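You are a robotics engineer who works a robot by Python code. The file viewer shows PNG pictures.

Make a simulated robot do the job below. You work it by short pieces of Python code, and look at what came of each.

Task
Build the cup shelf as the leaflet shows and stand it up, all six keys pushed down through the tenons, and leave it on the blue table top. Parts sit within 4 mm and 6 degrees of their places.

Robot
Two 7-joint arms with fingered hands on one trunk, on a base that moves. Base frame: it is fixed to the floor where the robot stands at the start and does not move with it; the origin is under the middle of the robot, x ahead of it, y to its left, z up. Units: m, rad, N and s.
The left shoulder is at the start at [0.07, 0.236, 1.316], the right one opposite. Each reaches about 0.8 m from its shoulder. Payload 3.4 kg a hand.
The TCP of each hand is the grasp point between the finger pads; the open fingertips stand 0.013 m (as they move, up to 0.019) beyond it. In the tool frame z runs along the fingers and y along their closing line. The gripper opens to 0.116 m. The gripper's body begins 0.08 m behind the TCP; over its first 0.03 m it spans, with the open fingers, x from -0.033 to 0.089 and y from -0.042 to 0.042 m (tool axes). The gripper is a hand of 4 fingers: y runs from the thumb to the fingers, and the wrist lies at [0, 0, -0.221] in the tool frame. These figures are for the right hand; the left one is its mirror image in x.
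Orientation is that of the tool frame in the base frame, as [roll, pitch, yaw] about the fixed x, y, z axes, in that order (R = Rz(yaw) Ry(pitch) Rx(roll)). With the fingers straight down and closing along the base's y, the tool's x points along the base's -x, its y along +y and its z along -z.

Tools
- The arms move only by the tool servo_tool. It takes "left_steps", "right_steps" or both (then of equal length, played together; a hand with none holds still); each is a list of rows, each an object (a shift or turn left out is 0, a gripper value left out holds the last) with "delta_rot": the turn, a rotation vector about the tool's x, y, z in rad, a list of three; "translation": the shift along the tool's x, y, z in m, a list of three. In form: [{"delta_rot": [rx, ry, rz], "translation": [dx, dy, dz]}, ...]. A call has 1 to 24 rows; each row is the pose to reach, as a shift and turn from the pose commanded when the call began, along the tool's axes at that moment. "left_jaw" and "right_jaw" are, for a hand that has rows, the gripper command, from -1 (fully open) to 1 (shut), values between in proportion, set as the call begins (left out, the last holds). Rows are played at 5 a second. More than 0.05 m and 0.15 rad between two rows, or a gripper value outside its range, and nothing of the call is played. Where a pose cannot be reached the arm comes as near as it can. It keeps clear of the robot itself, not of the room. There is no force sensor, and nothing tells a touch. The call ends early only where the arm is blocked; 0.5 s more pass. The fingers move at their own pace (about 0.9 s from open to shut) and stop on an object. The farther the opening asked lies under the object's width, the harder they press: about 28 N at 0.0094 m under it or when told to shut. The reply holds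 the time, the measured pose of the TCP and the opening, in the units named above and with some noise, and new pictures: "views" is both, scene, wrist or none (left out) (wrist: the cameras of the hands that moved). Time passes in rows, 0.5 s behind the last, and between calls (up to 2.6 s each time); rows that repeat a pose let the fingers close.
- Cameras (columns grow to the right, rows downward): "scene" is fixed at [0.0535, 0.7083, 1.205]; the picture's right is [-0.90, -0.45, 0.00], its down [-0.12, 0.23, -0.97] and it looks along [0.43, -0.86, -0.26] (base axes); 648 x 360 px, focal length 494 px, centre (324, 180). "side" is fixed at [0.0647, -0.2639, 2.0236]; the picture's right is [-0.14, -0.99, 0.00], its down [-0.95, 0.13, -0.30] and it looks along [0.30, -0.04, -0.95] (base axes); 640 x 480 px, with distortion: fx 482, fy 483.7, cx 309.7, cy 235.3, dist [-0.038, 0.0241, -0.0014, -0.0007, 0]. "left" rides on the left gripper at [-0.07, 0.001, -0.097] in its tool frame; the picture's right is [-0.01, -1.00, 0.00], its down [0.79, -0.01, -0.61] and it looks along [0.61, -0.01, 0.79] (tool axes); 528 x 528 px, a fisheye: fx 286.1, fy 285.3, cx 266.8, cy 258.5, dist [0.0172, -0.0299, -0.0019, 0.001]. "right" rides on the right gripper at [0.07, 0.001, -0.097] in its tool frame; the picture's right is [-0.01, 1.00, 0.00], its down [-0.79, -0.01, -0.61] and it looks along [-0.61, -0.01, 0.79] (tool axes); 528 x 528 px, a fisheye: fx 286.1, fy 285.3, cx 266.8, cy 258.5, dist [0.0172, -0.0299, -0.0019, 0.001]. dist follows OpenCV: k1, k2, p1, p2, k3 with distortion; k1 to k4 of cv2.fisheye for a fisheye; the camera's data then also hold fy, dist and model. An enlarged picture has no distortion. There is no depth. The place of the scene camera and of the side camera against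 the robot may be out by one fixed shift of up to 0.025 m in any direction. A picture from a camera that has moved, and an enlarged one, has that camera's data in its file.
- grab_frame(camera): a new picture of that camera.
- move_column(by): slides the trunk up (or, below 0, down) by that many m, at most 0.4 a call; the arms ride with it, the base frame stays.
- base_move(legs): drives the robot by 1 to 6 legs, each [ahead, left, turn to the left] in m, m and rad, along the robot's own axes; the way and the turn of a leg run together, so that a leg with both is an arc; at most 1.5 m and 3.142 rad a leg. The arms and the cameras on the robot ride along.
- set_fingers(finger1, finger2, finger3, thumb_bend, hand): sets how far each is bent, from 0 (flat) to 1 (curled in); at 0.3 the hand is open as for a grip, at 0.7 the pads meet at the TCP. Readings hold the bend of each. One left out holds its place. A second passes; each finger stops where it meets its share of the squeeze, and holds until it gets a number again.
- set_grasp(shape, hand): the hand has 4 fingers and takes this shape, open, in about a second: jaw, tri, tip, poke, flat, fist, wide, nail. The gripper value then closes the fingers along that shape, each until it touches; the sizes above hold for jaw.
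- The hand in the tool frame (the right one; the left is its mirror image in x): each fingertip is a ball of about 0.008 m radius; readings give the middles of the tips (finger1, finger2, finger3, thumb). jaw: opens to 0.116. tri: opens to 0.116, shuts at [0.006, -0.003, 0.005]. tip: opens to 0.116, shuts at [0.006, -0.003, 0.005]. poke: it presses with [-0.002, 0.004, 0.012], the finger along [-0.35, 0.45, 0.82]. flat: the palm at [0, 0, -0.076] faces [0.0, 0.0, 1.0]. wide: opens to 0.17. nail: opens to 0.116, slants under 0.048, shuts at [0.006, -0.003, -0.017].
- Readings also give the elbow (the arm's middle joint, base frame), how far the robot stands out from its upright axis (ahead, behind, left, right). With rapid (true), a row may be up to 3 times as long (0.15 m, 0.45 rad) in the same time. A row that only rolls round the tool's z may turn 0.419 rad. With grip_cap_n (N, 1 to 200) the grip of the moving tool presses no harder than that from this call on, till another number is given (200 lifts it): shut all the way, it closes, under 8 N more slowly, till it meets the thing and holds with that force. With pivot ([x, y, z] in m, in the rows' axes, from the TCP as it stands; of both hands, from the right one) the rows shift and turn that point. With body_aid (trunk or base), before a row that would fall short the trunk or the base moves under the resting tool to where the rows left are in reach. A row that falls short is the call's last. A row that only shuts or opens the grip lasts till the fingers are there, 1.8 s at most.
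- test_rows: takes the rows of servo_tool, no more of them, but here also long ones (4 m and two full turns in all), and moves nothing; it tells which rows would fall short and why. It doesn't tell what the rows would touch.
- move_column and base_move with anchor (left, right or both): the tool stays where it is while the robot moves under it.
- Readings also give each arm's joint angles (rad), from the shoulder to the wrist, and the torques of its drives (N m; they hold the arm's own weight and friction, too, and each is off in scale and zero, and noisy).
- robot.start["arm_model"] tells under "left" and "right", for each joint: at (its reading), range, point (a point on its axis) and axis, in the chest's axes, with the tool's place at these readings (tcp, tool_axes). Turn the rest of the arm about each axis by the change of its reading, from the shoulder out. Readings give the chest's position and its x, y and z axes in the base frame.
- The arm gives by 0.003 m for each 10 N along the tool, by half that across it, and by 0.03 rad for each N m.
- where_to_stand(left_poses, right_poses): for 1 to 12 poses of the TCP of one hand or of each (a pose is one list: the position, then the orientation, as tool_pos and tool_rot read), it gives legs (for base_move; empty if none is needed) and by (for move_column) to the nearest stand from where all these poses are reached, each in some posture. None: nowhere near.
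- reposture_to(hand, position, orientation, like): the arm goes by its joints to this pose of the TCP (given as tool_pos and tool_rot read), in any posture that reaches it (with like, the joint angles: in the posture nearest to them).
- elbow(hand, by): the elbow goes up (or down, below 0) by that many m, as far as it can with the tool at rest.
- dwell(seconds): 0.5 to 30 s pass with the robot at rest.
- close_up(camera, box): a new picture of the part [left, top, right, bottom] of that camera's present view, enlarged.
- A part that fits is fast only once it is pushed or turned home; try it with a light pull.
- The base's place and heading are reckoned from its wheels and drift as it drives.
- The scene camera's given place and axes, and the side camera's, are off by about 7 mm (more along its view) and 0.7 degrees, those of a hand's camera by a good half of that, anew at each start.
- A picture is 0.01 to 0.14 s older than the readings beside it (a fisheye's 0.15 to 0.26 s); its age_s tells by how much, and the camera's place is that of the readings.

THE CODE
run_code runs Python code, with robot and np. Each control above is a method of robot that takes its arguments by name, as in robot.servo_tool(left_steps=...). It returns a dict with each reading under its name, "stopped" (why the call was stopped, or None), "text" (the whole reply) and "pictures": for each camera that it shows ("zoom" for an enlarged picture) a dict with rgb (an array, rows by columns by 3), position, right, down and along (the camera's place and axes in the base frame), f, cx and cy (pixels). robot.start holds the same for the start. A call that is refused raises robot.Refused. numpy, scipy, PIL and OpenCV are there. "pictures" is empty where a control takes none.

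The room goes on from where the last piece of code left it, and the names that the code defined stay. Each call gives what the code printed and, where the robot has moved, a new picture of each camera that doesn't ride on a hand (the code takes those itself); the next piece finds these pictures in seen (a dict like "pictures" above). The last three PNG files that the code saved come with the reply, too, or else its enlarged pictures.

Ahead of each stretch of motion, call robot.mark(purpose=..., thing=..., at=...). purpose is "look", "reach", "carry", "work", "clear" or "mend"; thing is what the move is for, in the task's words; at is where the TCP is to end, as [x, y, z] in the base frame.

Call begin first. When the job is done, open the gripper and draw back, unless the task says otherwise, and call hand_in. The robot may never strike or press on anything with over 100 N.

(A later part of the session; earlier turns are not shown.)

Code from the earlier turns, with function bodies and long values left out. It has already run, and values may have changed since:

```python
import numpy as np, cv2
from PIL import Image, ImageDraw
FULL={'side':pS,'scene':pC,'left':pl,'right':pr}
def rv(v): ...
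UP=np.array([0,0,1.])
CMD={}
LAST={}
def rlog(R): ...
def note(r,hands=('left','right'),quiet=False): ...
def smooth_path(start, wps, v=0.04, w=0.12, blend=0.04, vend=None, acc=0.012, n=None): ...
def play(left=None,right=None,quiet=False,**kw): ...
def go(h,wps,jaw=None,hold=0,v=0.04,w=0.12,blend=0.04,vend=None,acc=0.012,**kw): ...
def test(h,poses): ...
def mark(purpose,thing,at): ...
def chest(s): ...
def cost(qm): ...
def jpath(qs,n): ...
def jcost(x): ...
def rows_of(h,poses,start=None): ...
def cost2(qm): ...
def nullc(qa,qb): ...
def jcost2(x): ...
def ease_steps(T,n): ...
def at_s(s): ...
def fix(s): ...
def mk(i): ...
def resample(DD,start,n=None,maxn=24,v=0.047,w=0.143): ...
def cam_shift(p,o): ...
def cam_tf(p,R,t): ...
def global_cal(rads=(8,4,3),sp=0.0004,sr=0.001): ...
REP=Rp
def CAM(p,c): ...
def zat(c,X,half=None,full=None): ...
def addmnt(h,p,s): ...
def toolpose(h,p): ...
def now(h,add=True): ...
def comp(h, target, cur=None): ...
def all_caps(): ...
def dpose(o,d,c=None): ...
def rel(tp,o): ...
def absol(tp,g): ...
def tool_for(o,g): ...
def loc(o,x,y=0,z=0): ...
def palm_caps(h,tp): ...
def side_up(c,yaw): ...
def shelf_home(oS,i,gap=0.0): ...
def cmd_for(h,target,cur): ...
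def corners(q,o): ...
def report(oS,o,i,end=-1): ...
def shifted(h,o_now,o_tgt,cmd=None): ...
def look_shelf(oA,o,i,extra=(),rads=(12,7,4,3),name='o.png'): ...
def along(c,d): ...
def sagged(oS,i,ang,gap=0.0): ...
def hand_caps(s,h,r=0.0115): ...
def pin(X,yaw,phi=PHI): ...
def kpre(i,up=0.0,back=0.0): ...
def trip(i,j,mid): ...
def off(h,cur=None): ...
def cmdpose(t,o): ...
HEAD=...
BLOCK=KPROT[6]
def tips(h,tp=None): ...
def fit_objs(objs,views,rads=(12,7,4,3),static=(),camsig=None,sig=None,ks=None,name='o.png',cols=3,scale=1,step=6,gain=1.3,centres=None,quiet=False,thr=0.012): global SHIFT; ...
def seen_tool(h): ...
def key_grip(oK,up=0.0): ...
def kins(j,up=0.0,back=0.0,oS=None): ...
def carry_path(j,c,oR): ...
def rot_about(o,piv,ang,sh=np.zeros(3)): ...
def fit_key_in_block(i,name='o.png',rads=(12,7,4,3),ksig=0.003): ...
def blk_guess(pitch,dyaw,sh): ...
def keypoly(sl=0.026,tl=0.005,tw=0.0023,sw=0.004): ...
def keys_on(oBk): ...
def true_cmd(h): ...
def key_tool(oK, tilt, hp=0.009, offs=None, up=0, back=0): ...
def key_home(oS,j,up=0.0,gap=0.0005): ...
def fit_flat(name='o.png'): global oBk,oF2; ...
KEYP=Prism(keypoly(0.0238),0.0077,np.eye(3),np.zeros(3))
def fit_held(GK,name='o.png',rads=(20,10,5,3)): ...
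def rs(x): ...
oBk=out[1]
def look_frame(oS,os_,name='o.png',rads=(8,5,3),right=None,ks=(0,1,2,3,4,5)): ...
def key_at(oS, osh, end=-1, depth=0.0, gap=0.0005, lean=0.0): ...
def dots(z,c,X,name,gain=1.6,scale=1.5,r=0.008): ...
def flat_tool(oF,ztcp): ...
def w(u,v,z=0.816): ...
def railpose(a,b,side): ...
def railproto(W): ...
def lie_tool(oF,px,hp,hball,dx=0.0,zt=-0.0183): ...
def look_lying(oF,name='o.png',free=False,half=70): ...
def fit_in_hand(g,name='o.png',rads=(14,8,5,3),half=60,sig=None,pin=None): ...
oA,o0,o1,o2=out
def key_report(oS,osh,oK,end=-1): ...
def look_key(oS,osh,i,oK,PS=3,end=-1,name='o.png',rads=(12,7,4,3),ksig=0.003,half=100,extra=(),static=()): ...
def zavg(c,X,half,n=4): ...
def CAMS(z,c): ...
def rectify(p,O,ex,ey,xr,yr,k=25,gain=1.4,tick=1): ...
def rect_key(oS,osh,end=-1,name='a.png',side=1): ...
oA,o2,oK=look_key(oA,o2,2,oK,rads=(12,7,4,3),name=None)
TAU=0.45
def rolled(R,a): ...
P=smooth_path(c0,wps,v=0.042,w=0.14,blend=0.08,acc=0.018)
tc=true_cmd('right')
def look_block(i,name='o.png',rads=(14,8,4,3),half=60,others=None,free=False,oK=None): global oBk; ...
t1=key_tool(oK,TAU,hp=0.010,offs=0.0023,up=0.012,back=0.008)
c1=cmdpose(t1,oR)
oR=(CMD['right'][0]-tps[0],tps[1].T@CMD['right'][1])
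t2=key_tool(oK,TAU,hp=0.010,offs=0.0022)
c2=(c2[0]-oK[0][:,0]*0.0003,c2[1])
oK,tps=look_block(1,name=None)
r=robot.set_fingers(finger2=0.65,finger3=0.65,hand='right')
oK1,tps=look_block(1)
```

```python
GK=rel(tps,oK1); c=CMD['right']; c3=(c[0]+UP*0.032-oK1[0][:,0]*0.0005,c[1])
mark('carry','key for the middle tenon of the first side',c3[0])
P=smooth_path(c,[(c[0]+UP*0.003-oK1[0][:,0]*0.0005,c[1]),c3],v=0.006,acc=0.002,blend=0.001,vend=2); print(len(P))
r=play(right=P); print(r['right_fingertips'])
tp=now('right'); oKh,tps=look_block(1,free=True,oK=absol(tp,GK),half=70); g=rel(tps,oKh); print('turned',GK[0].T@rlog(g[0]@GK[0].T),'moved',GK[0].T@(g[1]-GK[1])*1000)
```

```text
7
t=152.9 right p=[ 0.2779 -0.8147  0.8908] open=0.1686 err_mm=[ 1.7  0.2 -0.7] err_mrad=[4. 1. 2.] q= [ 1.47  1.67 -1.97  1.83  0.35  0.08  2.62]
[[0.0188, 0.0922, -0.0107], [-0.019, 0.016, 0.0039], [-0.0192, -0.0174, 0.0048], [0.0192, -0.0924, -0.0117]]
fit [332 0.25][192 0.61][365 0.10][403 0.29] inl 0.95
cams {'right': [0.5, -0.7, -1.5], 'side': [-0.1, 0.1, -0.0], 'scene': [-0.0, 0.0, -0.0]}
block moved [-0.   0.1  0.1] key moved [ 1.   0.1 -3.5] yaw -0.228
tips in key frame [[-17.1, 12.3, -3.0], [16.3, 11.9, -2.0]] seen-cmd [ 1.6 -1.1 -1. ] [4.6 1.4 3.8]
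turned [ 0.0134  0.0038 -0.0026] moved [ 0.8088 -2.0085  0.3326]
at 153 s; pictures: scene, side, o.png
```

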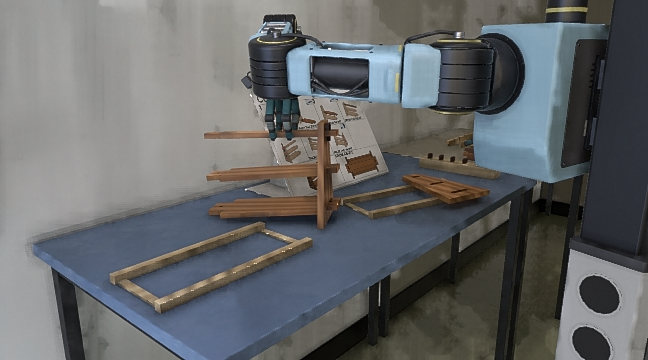

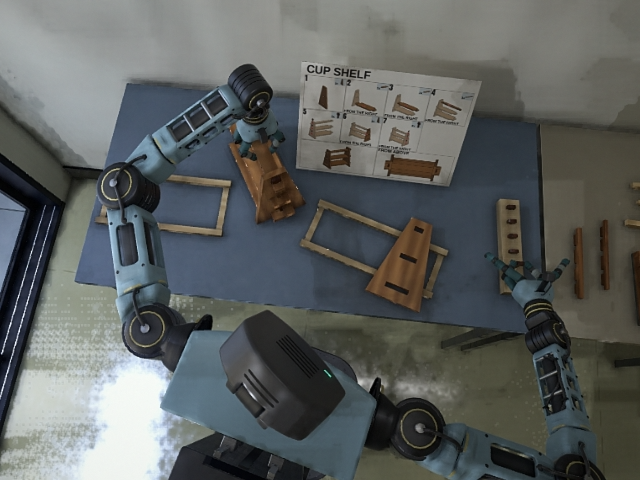

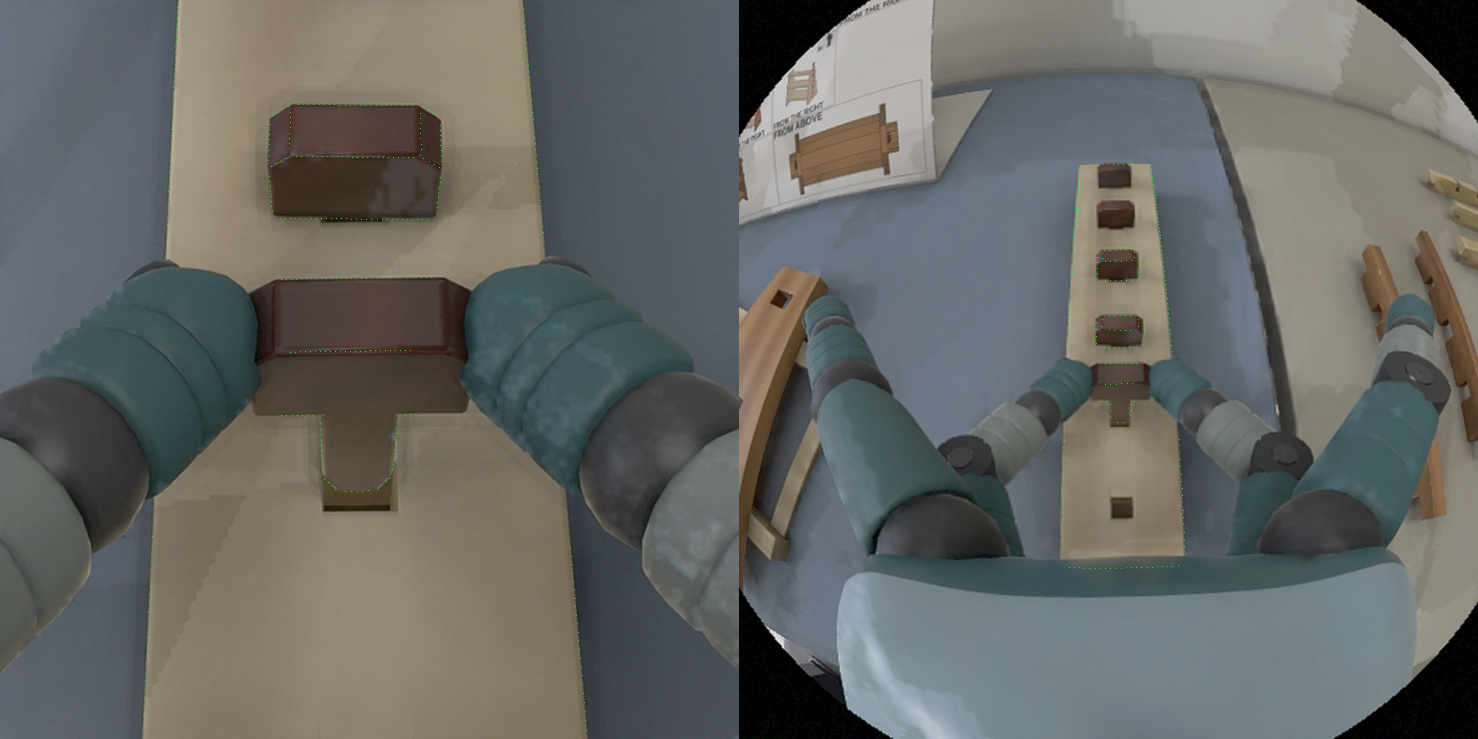

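```python
GK=(g[0],0.5*(g[1]+GK[1]))
oA,o0,o1,o2=look_frame(oA,[o0,o1,o2],name=None)
def body_pts(tp):
    p_,R_=tp; T=np.array(LAST['right_fingertips'])
    X=[T[0],T[3],T[1],T[2],[0.019,0.065,-0.055],[0.019,-0.065,-0.055],[-0.019,0.05,-0.035],[-0.019,-0.05,-0.035],[0.089,0,-0.097],[-0.033,0,-0.08],[0,0,-0.221]]
    return p_+np.array(X)@R_.T
def carry_key(oS,osh,lean=0.14,above=0.007,gap=0.005,end=-1,mid=np.array([0.36,-0.56,0.96])):
    kp=key_at(oS,osh,end,depth=-above,gap=gap,lean=lean); tK=tool_for(kp,GK); n=oS[0][:,2]; c0=CMD['right']; dR=rlog(tK[1]@c0[1].T)
    w2=tK[0]+n*0.07+UP*0.006+np.cross(UP,n)*0.008; w2[2]=max(w2[2],0.90)
    wps=[(c0[0]+np.array([-0.005,0.02,0.04]),c0[1]),(mid,rv(dR*0.45)@c0[1]),(w2,tK[1]),tK]
    return smooth_path(c0,wps,v=0.045,w=0.11,blend=[0.03,0.1,0.035],vend=0.3,acc=0.014),tK
P,tK=carry_key(oA,o1); print(len(P))
for q_ in P[-12:]:
    B=(body_pts(q_)-oA[1])@oA[0]*1000; print(np.round(B[1]),np.round(B[0]),np.round((loc(absol(q_,GK),0,-0.024)-oA[1])@oA[0]*1000))
r=test('right',P[:24])
```

```text
fit [235 0.27][205 0.67][334 0.27][415 0.27][381 0.25][707 0.41][295 0.22][312 0.18][203 0.19] inl 0.92
cams {'left': [0.3, -0.8, 0.6], 'scene': [-0.0, 0.1, -0.1], 'side': [-0.0, 0.0, -0.0]}
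obj 0 moved [ 3.9 -3.6  2.5 -0.4  0.2 -0.1] sd [1.  0.9 1.2 0.3 0.3 0.3]
obj 1 moved [ 0.1  0.1 -0.  -0.4 -0.  -0.1] sd [1.3 1.1 1.8 0.3 0.3 0.3]
obj 2 moved [ 0.6 -1.6  1.6 -0.7  0.   0.1] sd [1.4 1.  1.6 0.3 0.3 0.3]
obj 3 moved [ 0.1 -4.8  7.6 -1.2 -0.2  0.4] sd [3.3 1.3 1.3 0.3 0.3 0.3]
tenon tip: out/left/up mm [6.03 0.13 2.03]  roll/pitch/yaw mrad [-2.5 67.8 -1.9]
tenon tip: out/left/up mm [0.47 0.79 2.55]  roll/pitch/yaw mrad [-3.4 72.  -0.6]
tenon tip: out/left/up mm [ 0.21 -0.42  0.58]  roll/pitch/yaw mrad [ 8.3 17.5  1.1]
side foot [-8.1 -2.3 -0.3] tilt [-8.4 34.   1. ]
20
[ 183. -112.  198.] [ 179. -292.  239.] [ 106. -202.  211.]
[189. -74. 178.] [ 186. -255.  211.] [ 112. -164.  187.]
[195. -37. 159.] [ 192. -219.  185.] [ 118. -128.  163.]
[200.  -3. 142.] [ 197. -186.  160.] [123. -94. 142.]
[205.  27. 126.] [ 202. -157.  138.] [128. -64. 123.]
[209.  54. 112.] [ 206. -131.  119.] [132. -38. 106.]
[211.  74.  97.] [ 209. -110.   99.] [135. -17.  87.]
[211.  85.  77.] [ 209. -100.   78.] [135.  -7.  67.]
[210.  89.  59.] [208. -96.  59.] [134.  -3.  48.]
[209.  90.  44.] [207. -94.  44.] [133.  -1.  33.]
[208.  91.  33.] [206. -93.  33.] [132.   0.  22.]
[207.  92.  26.] [205. -92.  27.] [131.   1.  16.]
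every row is in reach
right fingertips at the last pose, as now bent (base frame): [[0.53, -0.348, 1.007], [0.511, -0.274, 0.966], [0.503, -0.242, 0.967], [0.482, -0.17, 1.008]]
at 153 s; pictures: scene, side, 691_zoom.png, 692_zoom.png, 693_zoom.png
```

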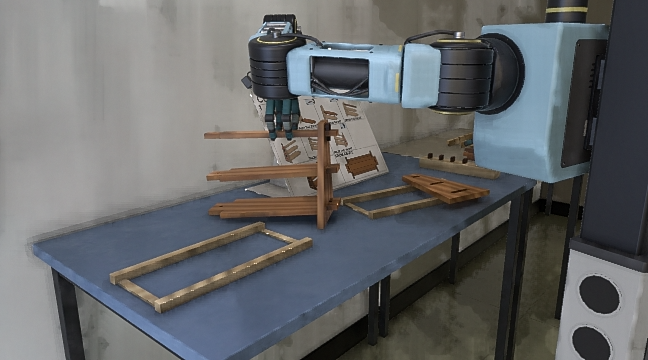

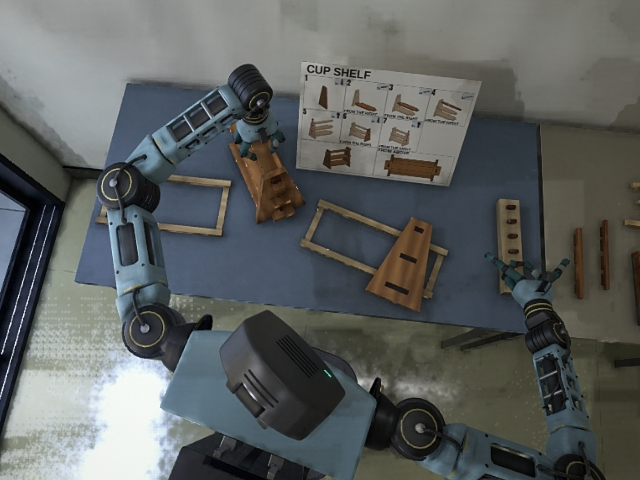

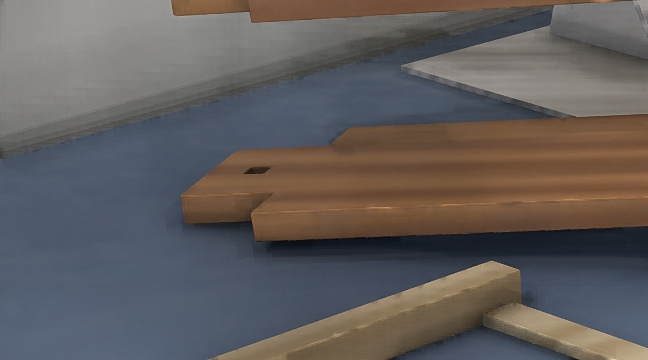

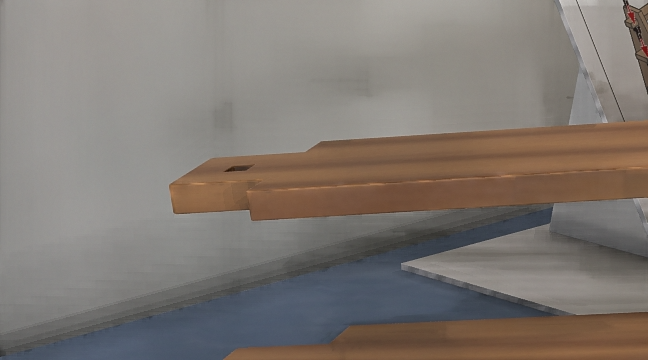

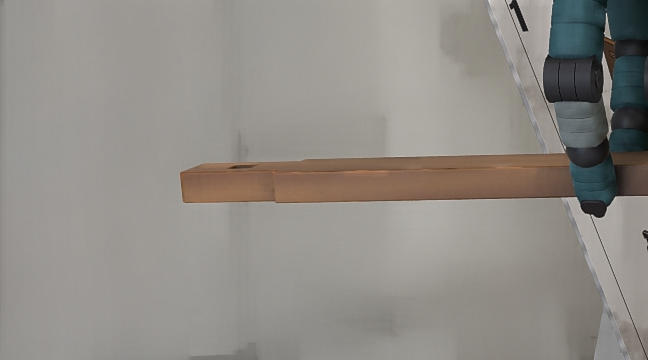

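```python
mark('carry','key for the middle tenon of the first side',tK[0])
r=play(right=P+[P[-1]]); print(r['right_fingertips'],r['right_elbow'])
tp=now('right'); oK=absol(tp,GK)
oA,o1,oK=look_key(oA,o1,1,oK,rads=(20,12,7,4,3),half=70); rect_key(oA,o1)
Image.open('o.png').save('o.png')
```

```text
t=158.1 right p=[ 0.5096 -0.2578  0.9841] open=0.1686 err_mm=[ 0.1 -0.5 -1.4] err_mrad=[ 2.  4. -2.] q= [ 0.98  0.27 -1.38  2.    0.07 -1.02  2.61]
[[0.0188, 0.0922, -0.0107], [-0.019, 0.016, 0.0039], [-0.0192, -0.0174, 0.0048], [0.0192, -0.0924, -0.0117]] [0.1486, -0.5714, 0.9992]
fit [464 0.40][491 0.34][284 0.62][384 0.22][467 0.28][671 0.26] inl 0.9
cams {'right': [-0.1, 0.3, 0.1], 'scene': [-0.1, 0.1, -0.1], 'side': [0.1, -0.1, 0.0]}
tip: lateral 0.17 above 7.75 gap 5.36 | lean 0.153 yaw -0.015 roll 0.009 | hole outer wall 8.91
tips vs side (h,lat,face) [[204.1, -93.0, 19.8], [164.5, -16.4, 16.1], [164.4, 17.0, 15.0], [206.8, 91.6, 19.0]]
tips in key frame [[-93.3, 49.9, 2.0], [-17.0, 9.6, -1.6], [16.4, 9.1, -1.1], [91.3, 51.0, 0.3]]
at 158 s; pictures: scene, side, t2.png, a.png, o.png
```

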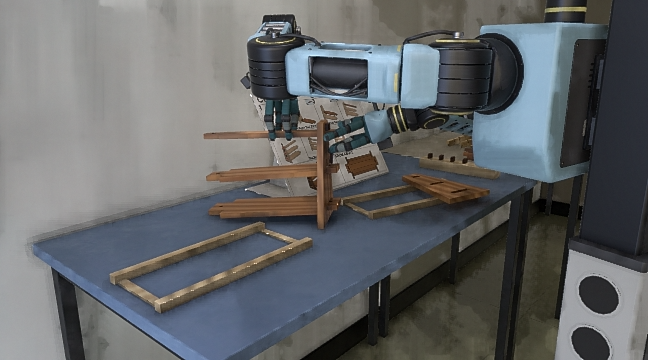

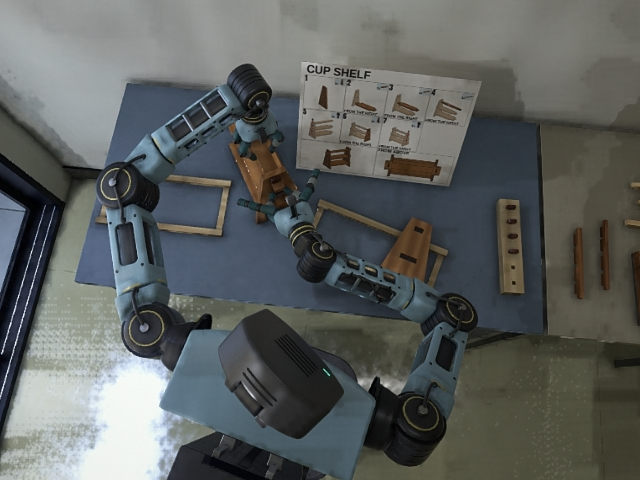

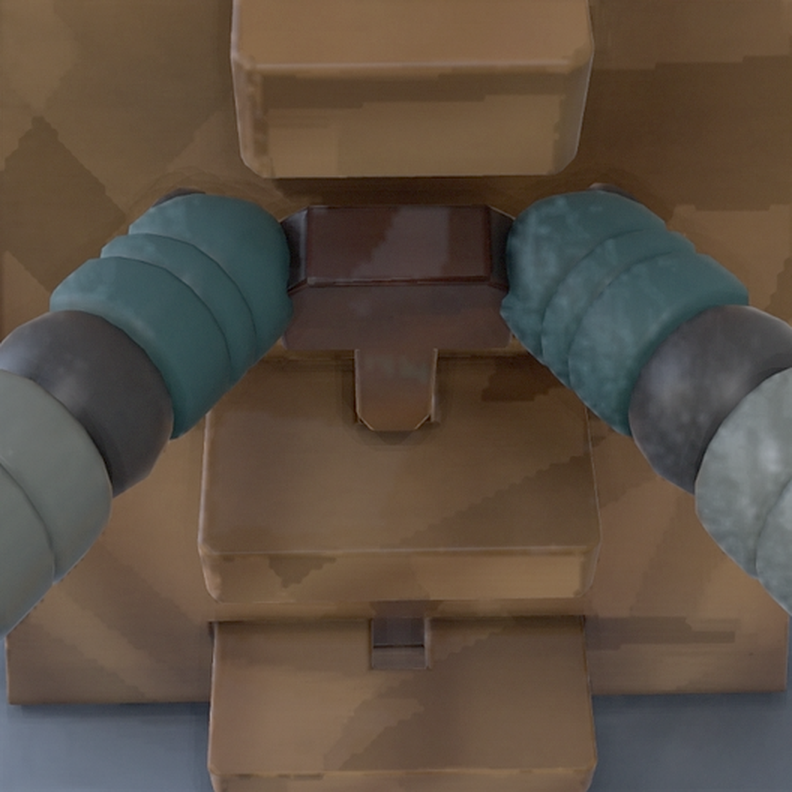

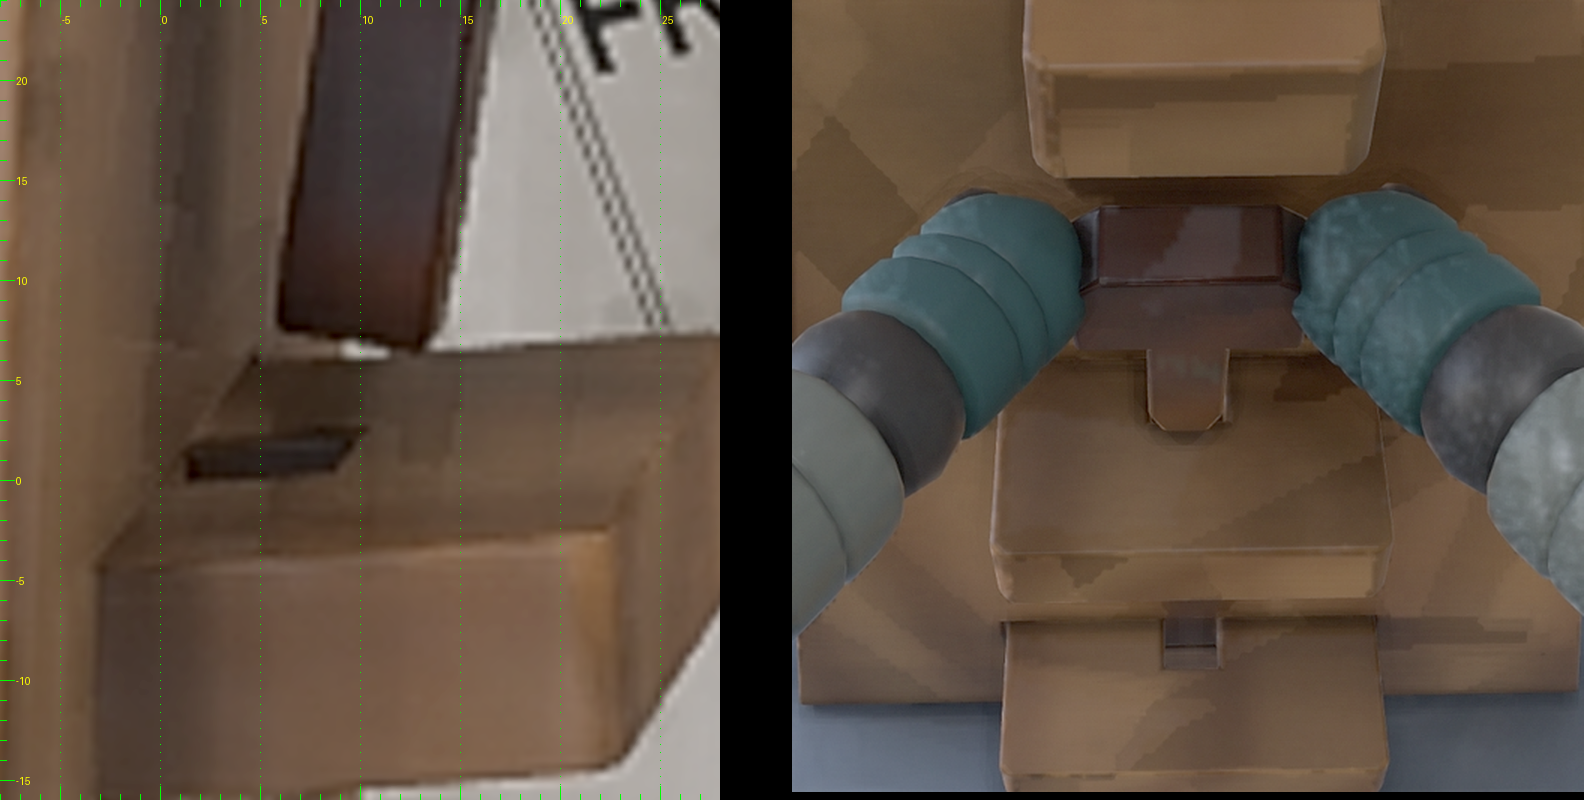

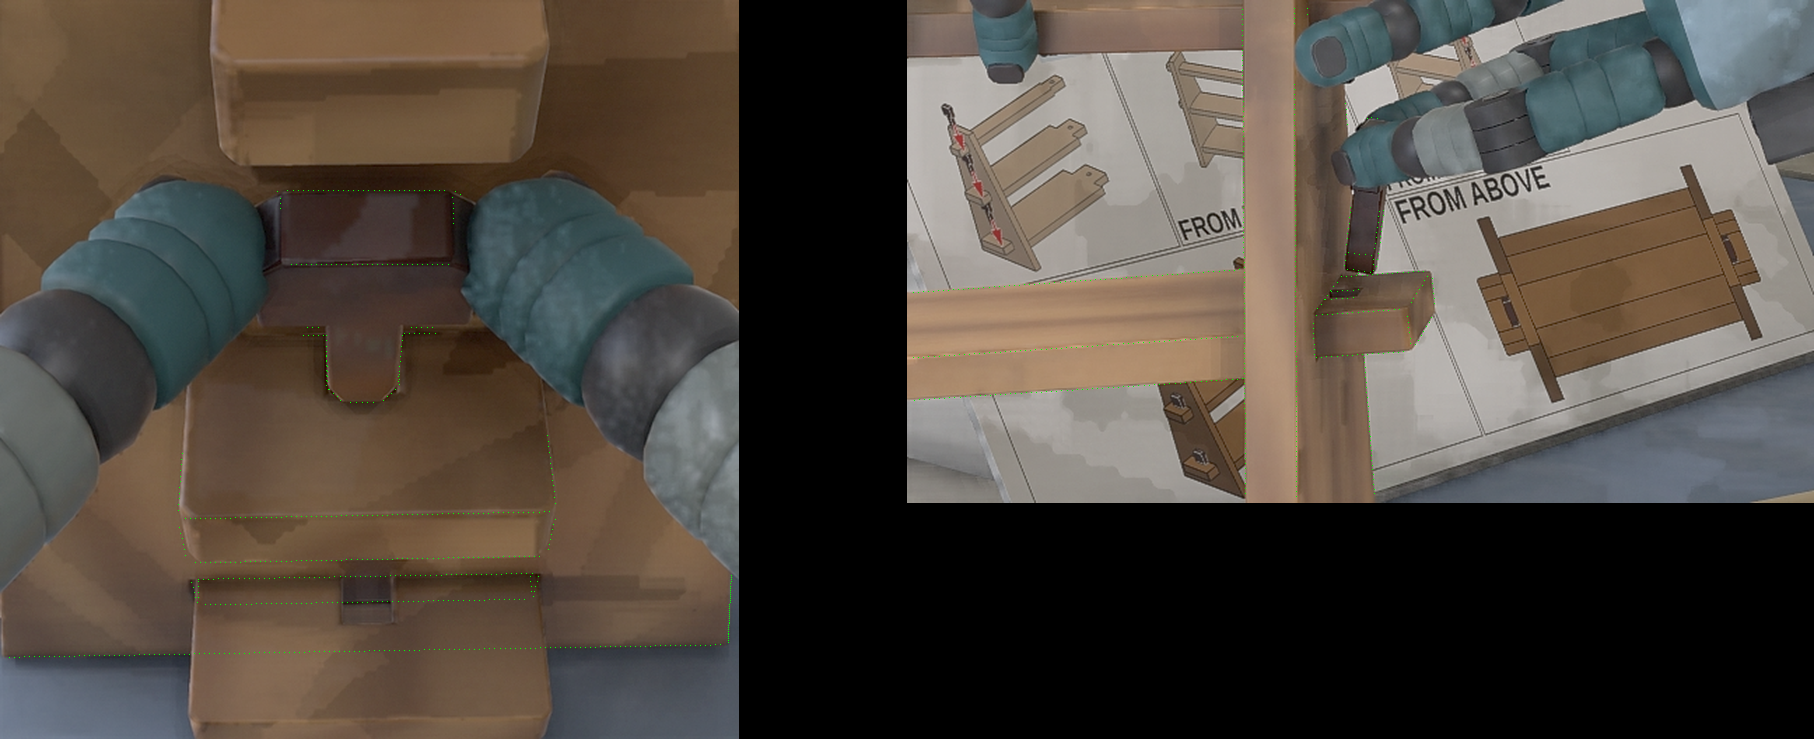

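```python
def key_move(oS,osh,oK,depth,gap,lean,end=-1,lat=0.0):
    kt=key_at(oS,osh,end,depth=depth,gap=gap,lean=lean); kt=(kt[0],kt[1]+kt[0][:,0]*lat); return shifted('right',oK,kt),kt
c=CMD['right']; c1,kt=key_move(oA,o1,oK,-0.0025,0.0,0.168); mark('work','key for the middle tenon of the first side',c1[0])
r=go('right',[c1],v=0.004,acc=0.002,w=0.02,hold=1)
oA,o1,oK=look_key(oA,o1,1,kt,rads=(12,7,4,3),half=70,name=None); rect_key(oA,o1)
```

```text
t=159.1 right p=[ 0.5144 -0.257   0.9807] open=0.1686 err_mm=[ 0.8 -1.   0.8] err_mrad=[-0.  3. -2.] q= [ 0.97  0.27 -1.38  1.98  0.04 -0.97  2.6 ]
fit [481 0.31][490 0.28][308 0.45][387 0.26][471 0.24][658 0.26] inl 0.92
cams {'right': [-0.5, -0.5, 1.4], 'scene': [-0.0, 0.1, -0.2], 'side': [0.1, 0.0, -0.0]}
tip: lateral -0.71 above 2.38 gap 0.34 | lean 0.159 yaw 0.008 roll -0.001 | hole outer wall 8.88
tips vs side (h,lat,face) [[201.3, -93.5, 15.6], [160.9, -17.4, 12.4], [160.4, 16.0, 11.8], [201.8, 91.1, 17.3]]
tips in key frame [[-93.3, 52.1, -0.2], [-17.1, 11.7, -2.8], [16.3, 11.2, -2.0], [91.3, 53.0, -0.3]]
at 159 s; pictures: scene, side, t1.png, t2.png, a.png
```

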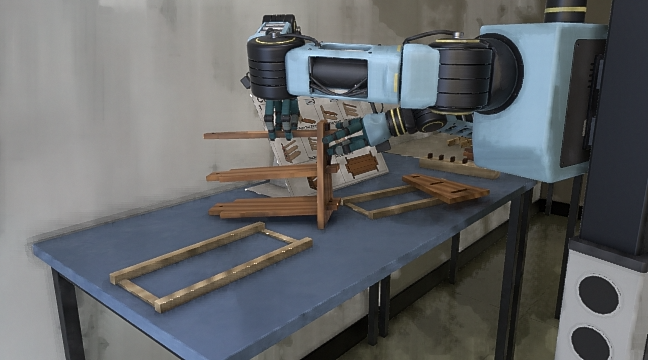

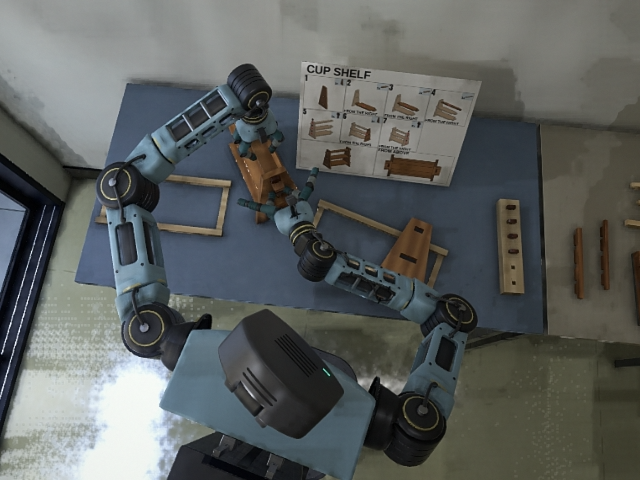

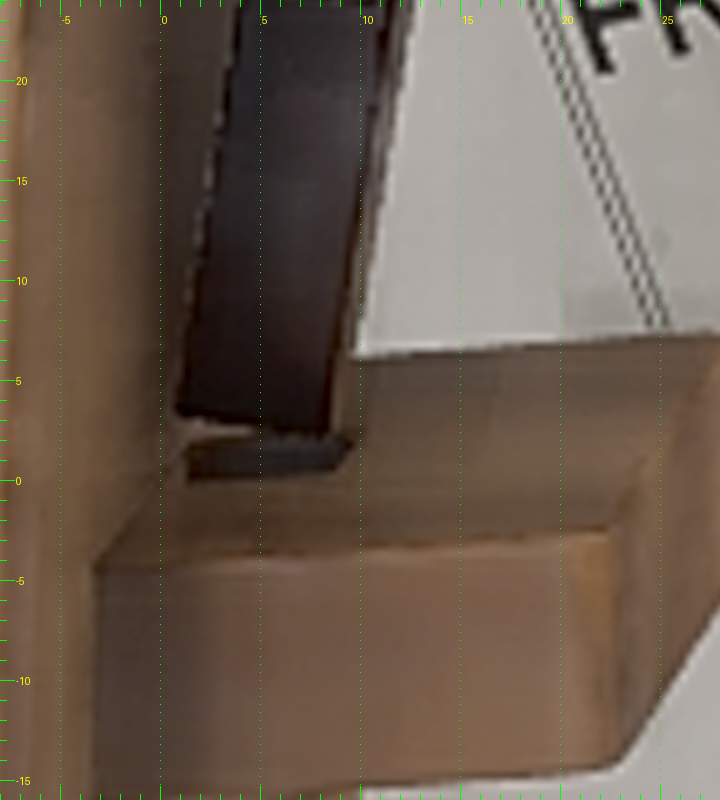

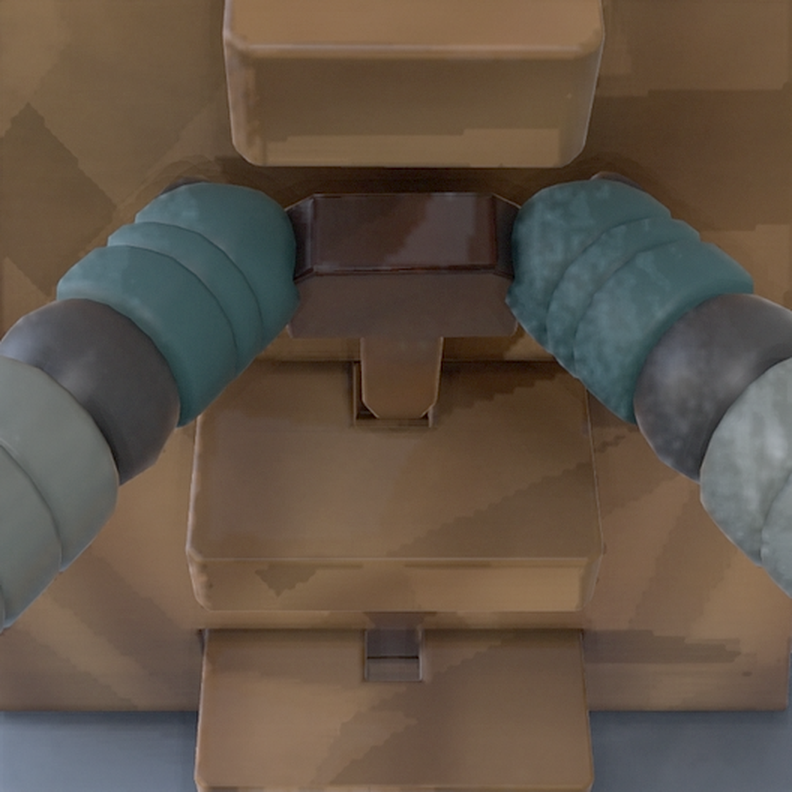

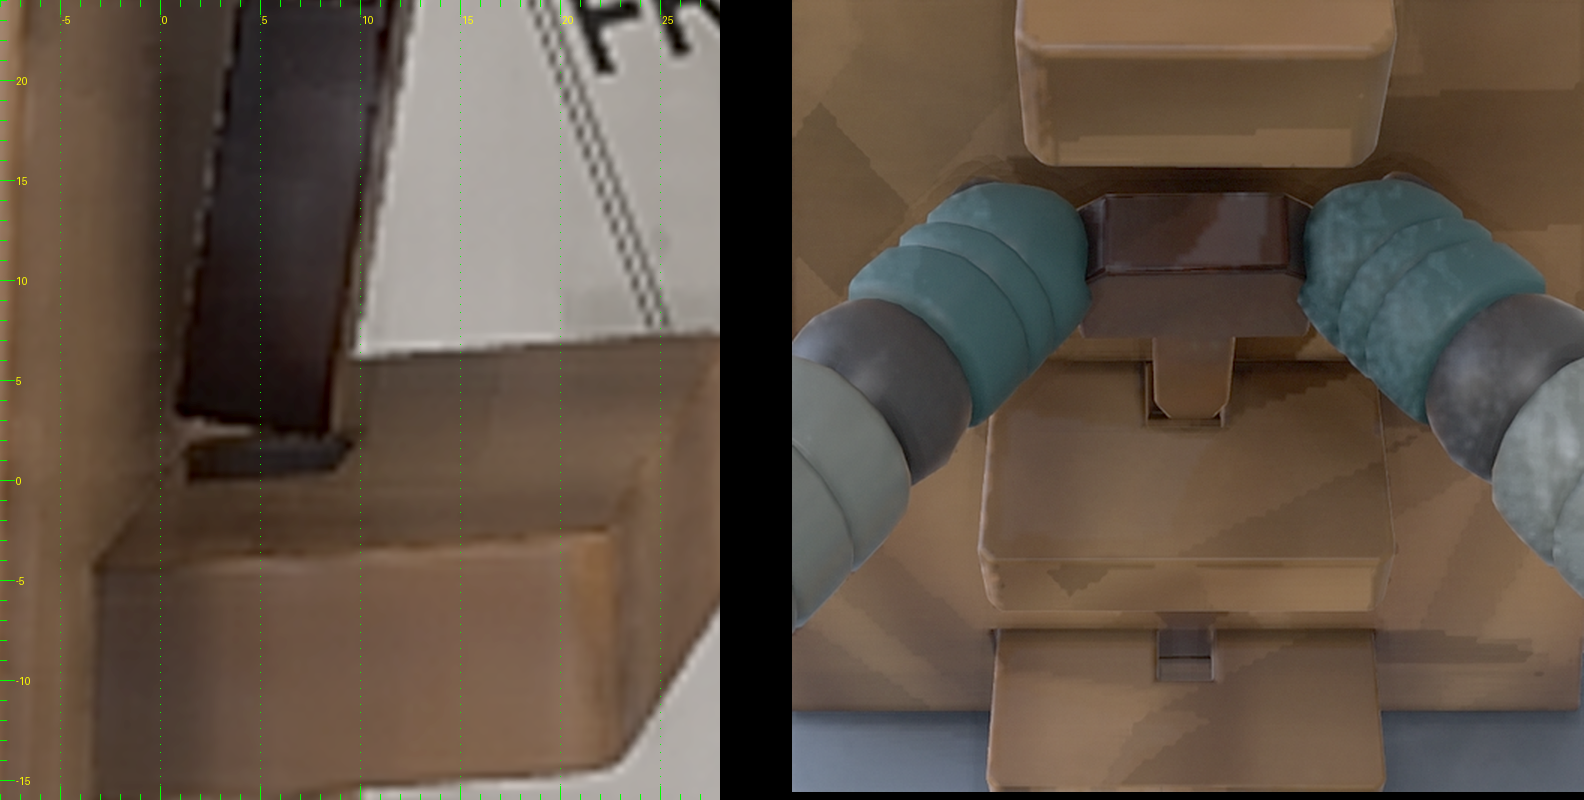

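```python
def key_down(oS,oK,dlat,dn,down):
    c=CMD['right']; n=oS[0][:,2]; up=oS[0][:,0]; d=oK[0][:,0]*dlat-n*dn
    P=[(c[0]+d-up*down*f,c[1]) for f in (0.12,0.4,0.72,0.95,1,1)]; r=play(right=P); print(r['right_fingertips'][1:3]); return (oK[0],oK[1]+P[-1][0]-c[0])
mark('work','key for the middle tenon of the first side',CMD['right'][0]-UP*0.0075)
oK=key_down(oA,oK,0.0006,0.0005,0.0075)
oA,o1,oK=look_key(oA,o1,1,oK,rads=(12,7,4,3),half=70,name=None); rect_key(oA,o1)
```

```text
t=160.3 right p=[ 0.5144 -0.2564  0.9736] open=0.1686 err_mm=[ 0.8 -1.   1.2] err_mrad=[ 0.  1. -4.] q= [ 0.96  0.27 -1.39  1.97  0.02 -0.96  2.61]
[[-0.019, 0.016, 0.0039], [-0.0192, -0.0174, 0.0048]]
fit [465 0.37][477 0.27][308 0.44][392 0.27][476 0.28][656 0.25] inl 0.92
cams {'right': [-0.9, 0.0, -0.3], 'scene': [-0.0, 0.0, -0.0], 'side': [0.2, -0.0, 0.1]}
tip: lateral -0.06 above -4.93 gap -0.17 | lean 0.158 yaw 0.022 roll -0.000 | hole outer wall 8.99
tips vs side (h,lat,face) [[194.2, -93.0, 15.3], [153.6, -16.8, 12.0], [153.1, 16.6, 11.3], [194.4, 91.6, 17.0]]
tips in key frame [[-93.1, 52.5, -1.7], [-17.0, 11.8, -3.1], [16.4, 11.2, -1.8], [91.5, 52.7, 0.7]]
at 160 s; pictures: scene, side, t1.png, t2.png, a.png
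```

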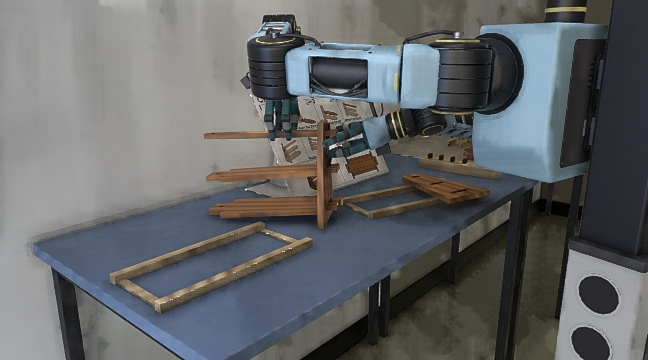

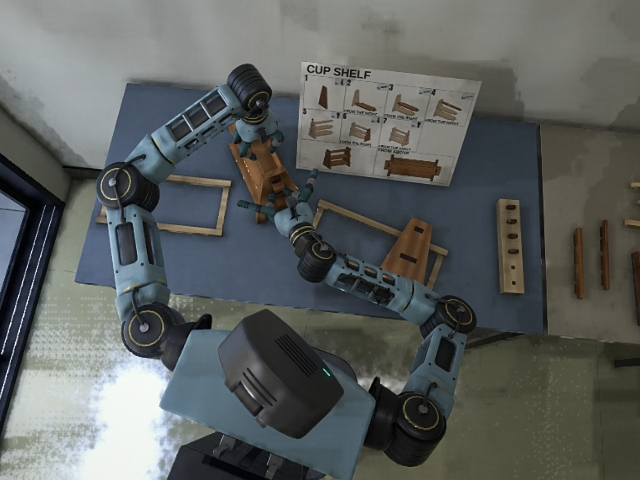

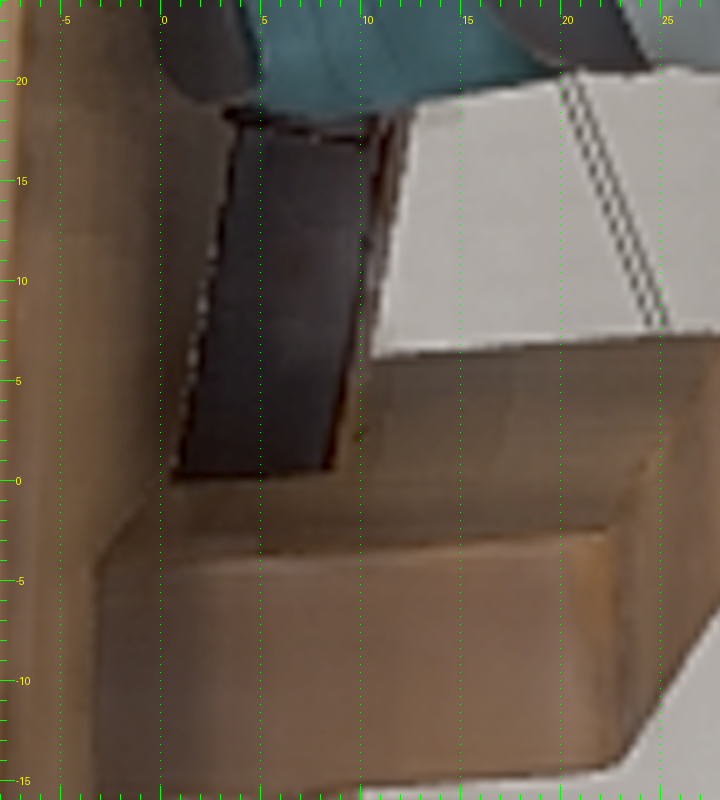

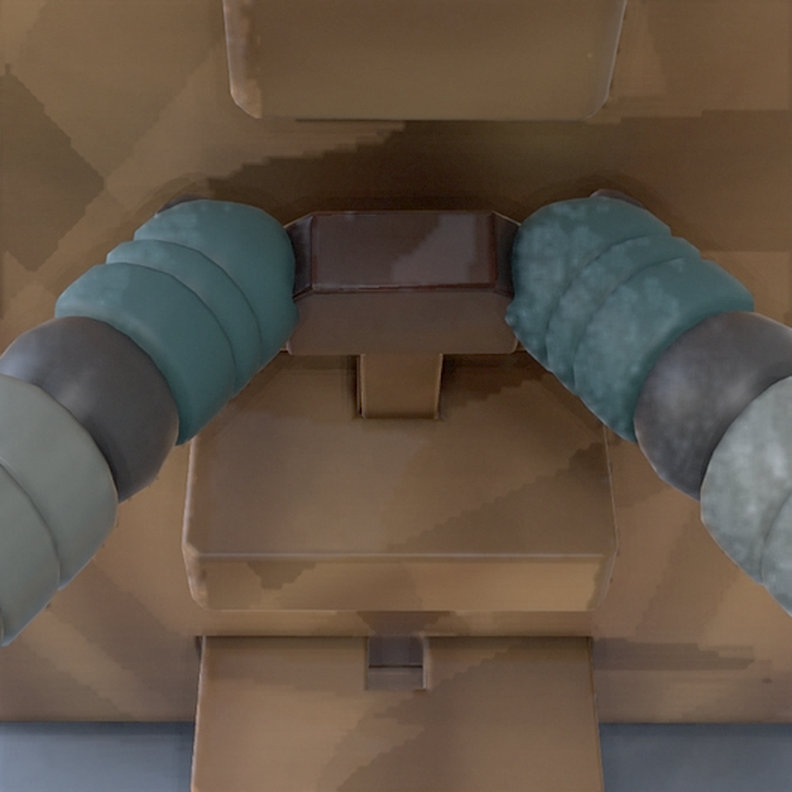

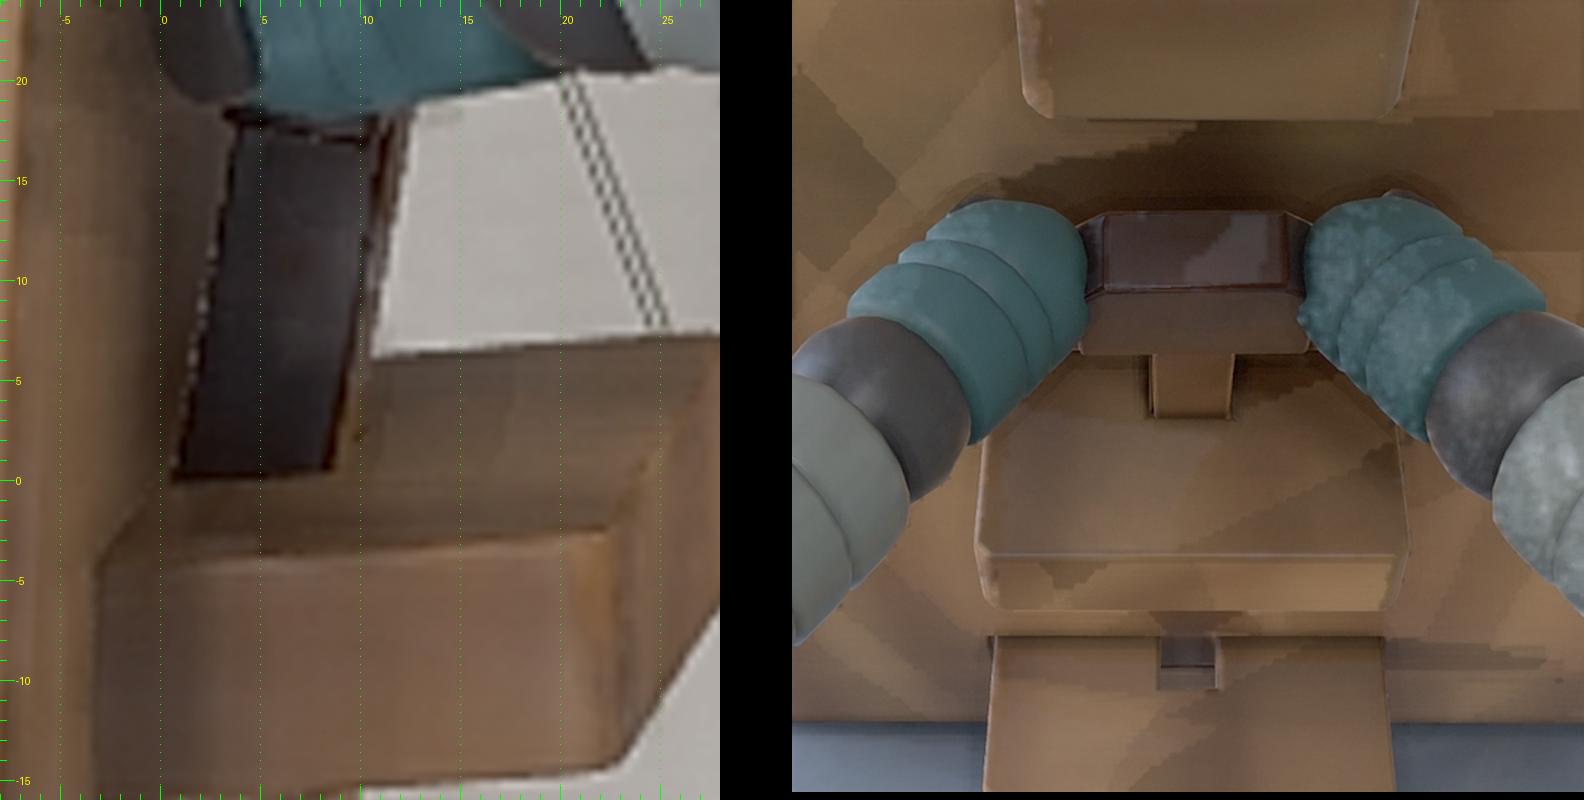

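```python
mark('work','key for the middle tenon of the first side',CMD['right'][0])
r=robot.set_fingers(finger2=0.44,finger3=0.44,hand='right'); note(r,('right',)); print(r['right_fingertips'])
now('right'); rect_key(oA,o1)
```

```text
t=161.5 right p=[ 0.5145 -0.2563  0.9724] open=0.1686 err_mm=[ 0.9 -0.9  0. ] err_mrad=[-0.  2. -1.] q= [ 0.96  0.27 -1.39  1.97  0.02 -0.96  2.61]
[[0.0188, 0.0922, -0.0107], [-0.0201, 0.0469, 0.0047], [-0.019, -0.0448, 0.0053], [0.0192, -0.0924, -0.0117]]
at 162 s; pictures: scene, side, t1.png, t2.png, a.png
```

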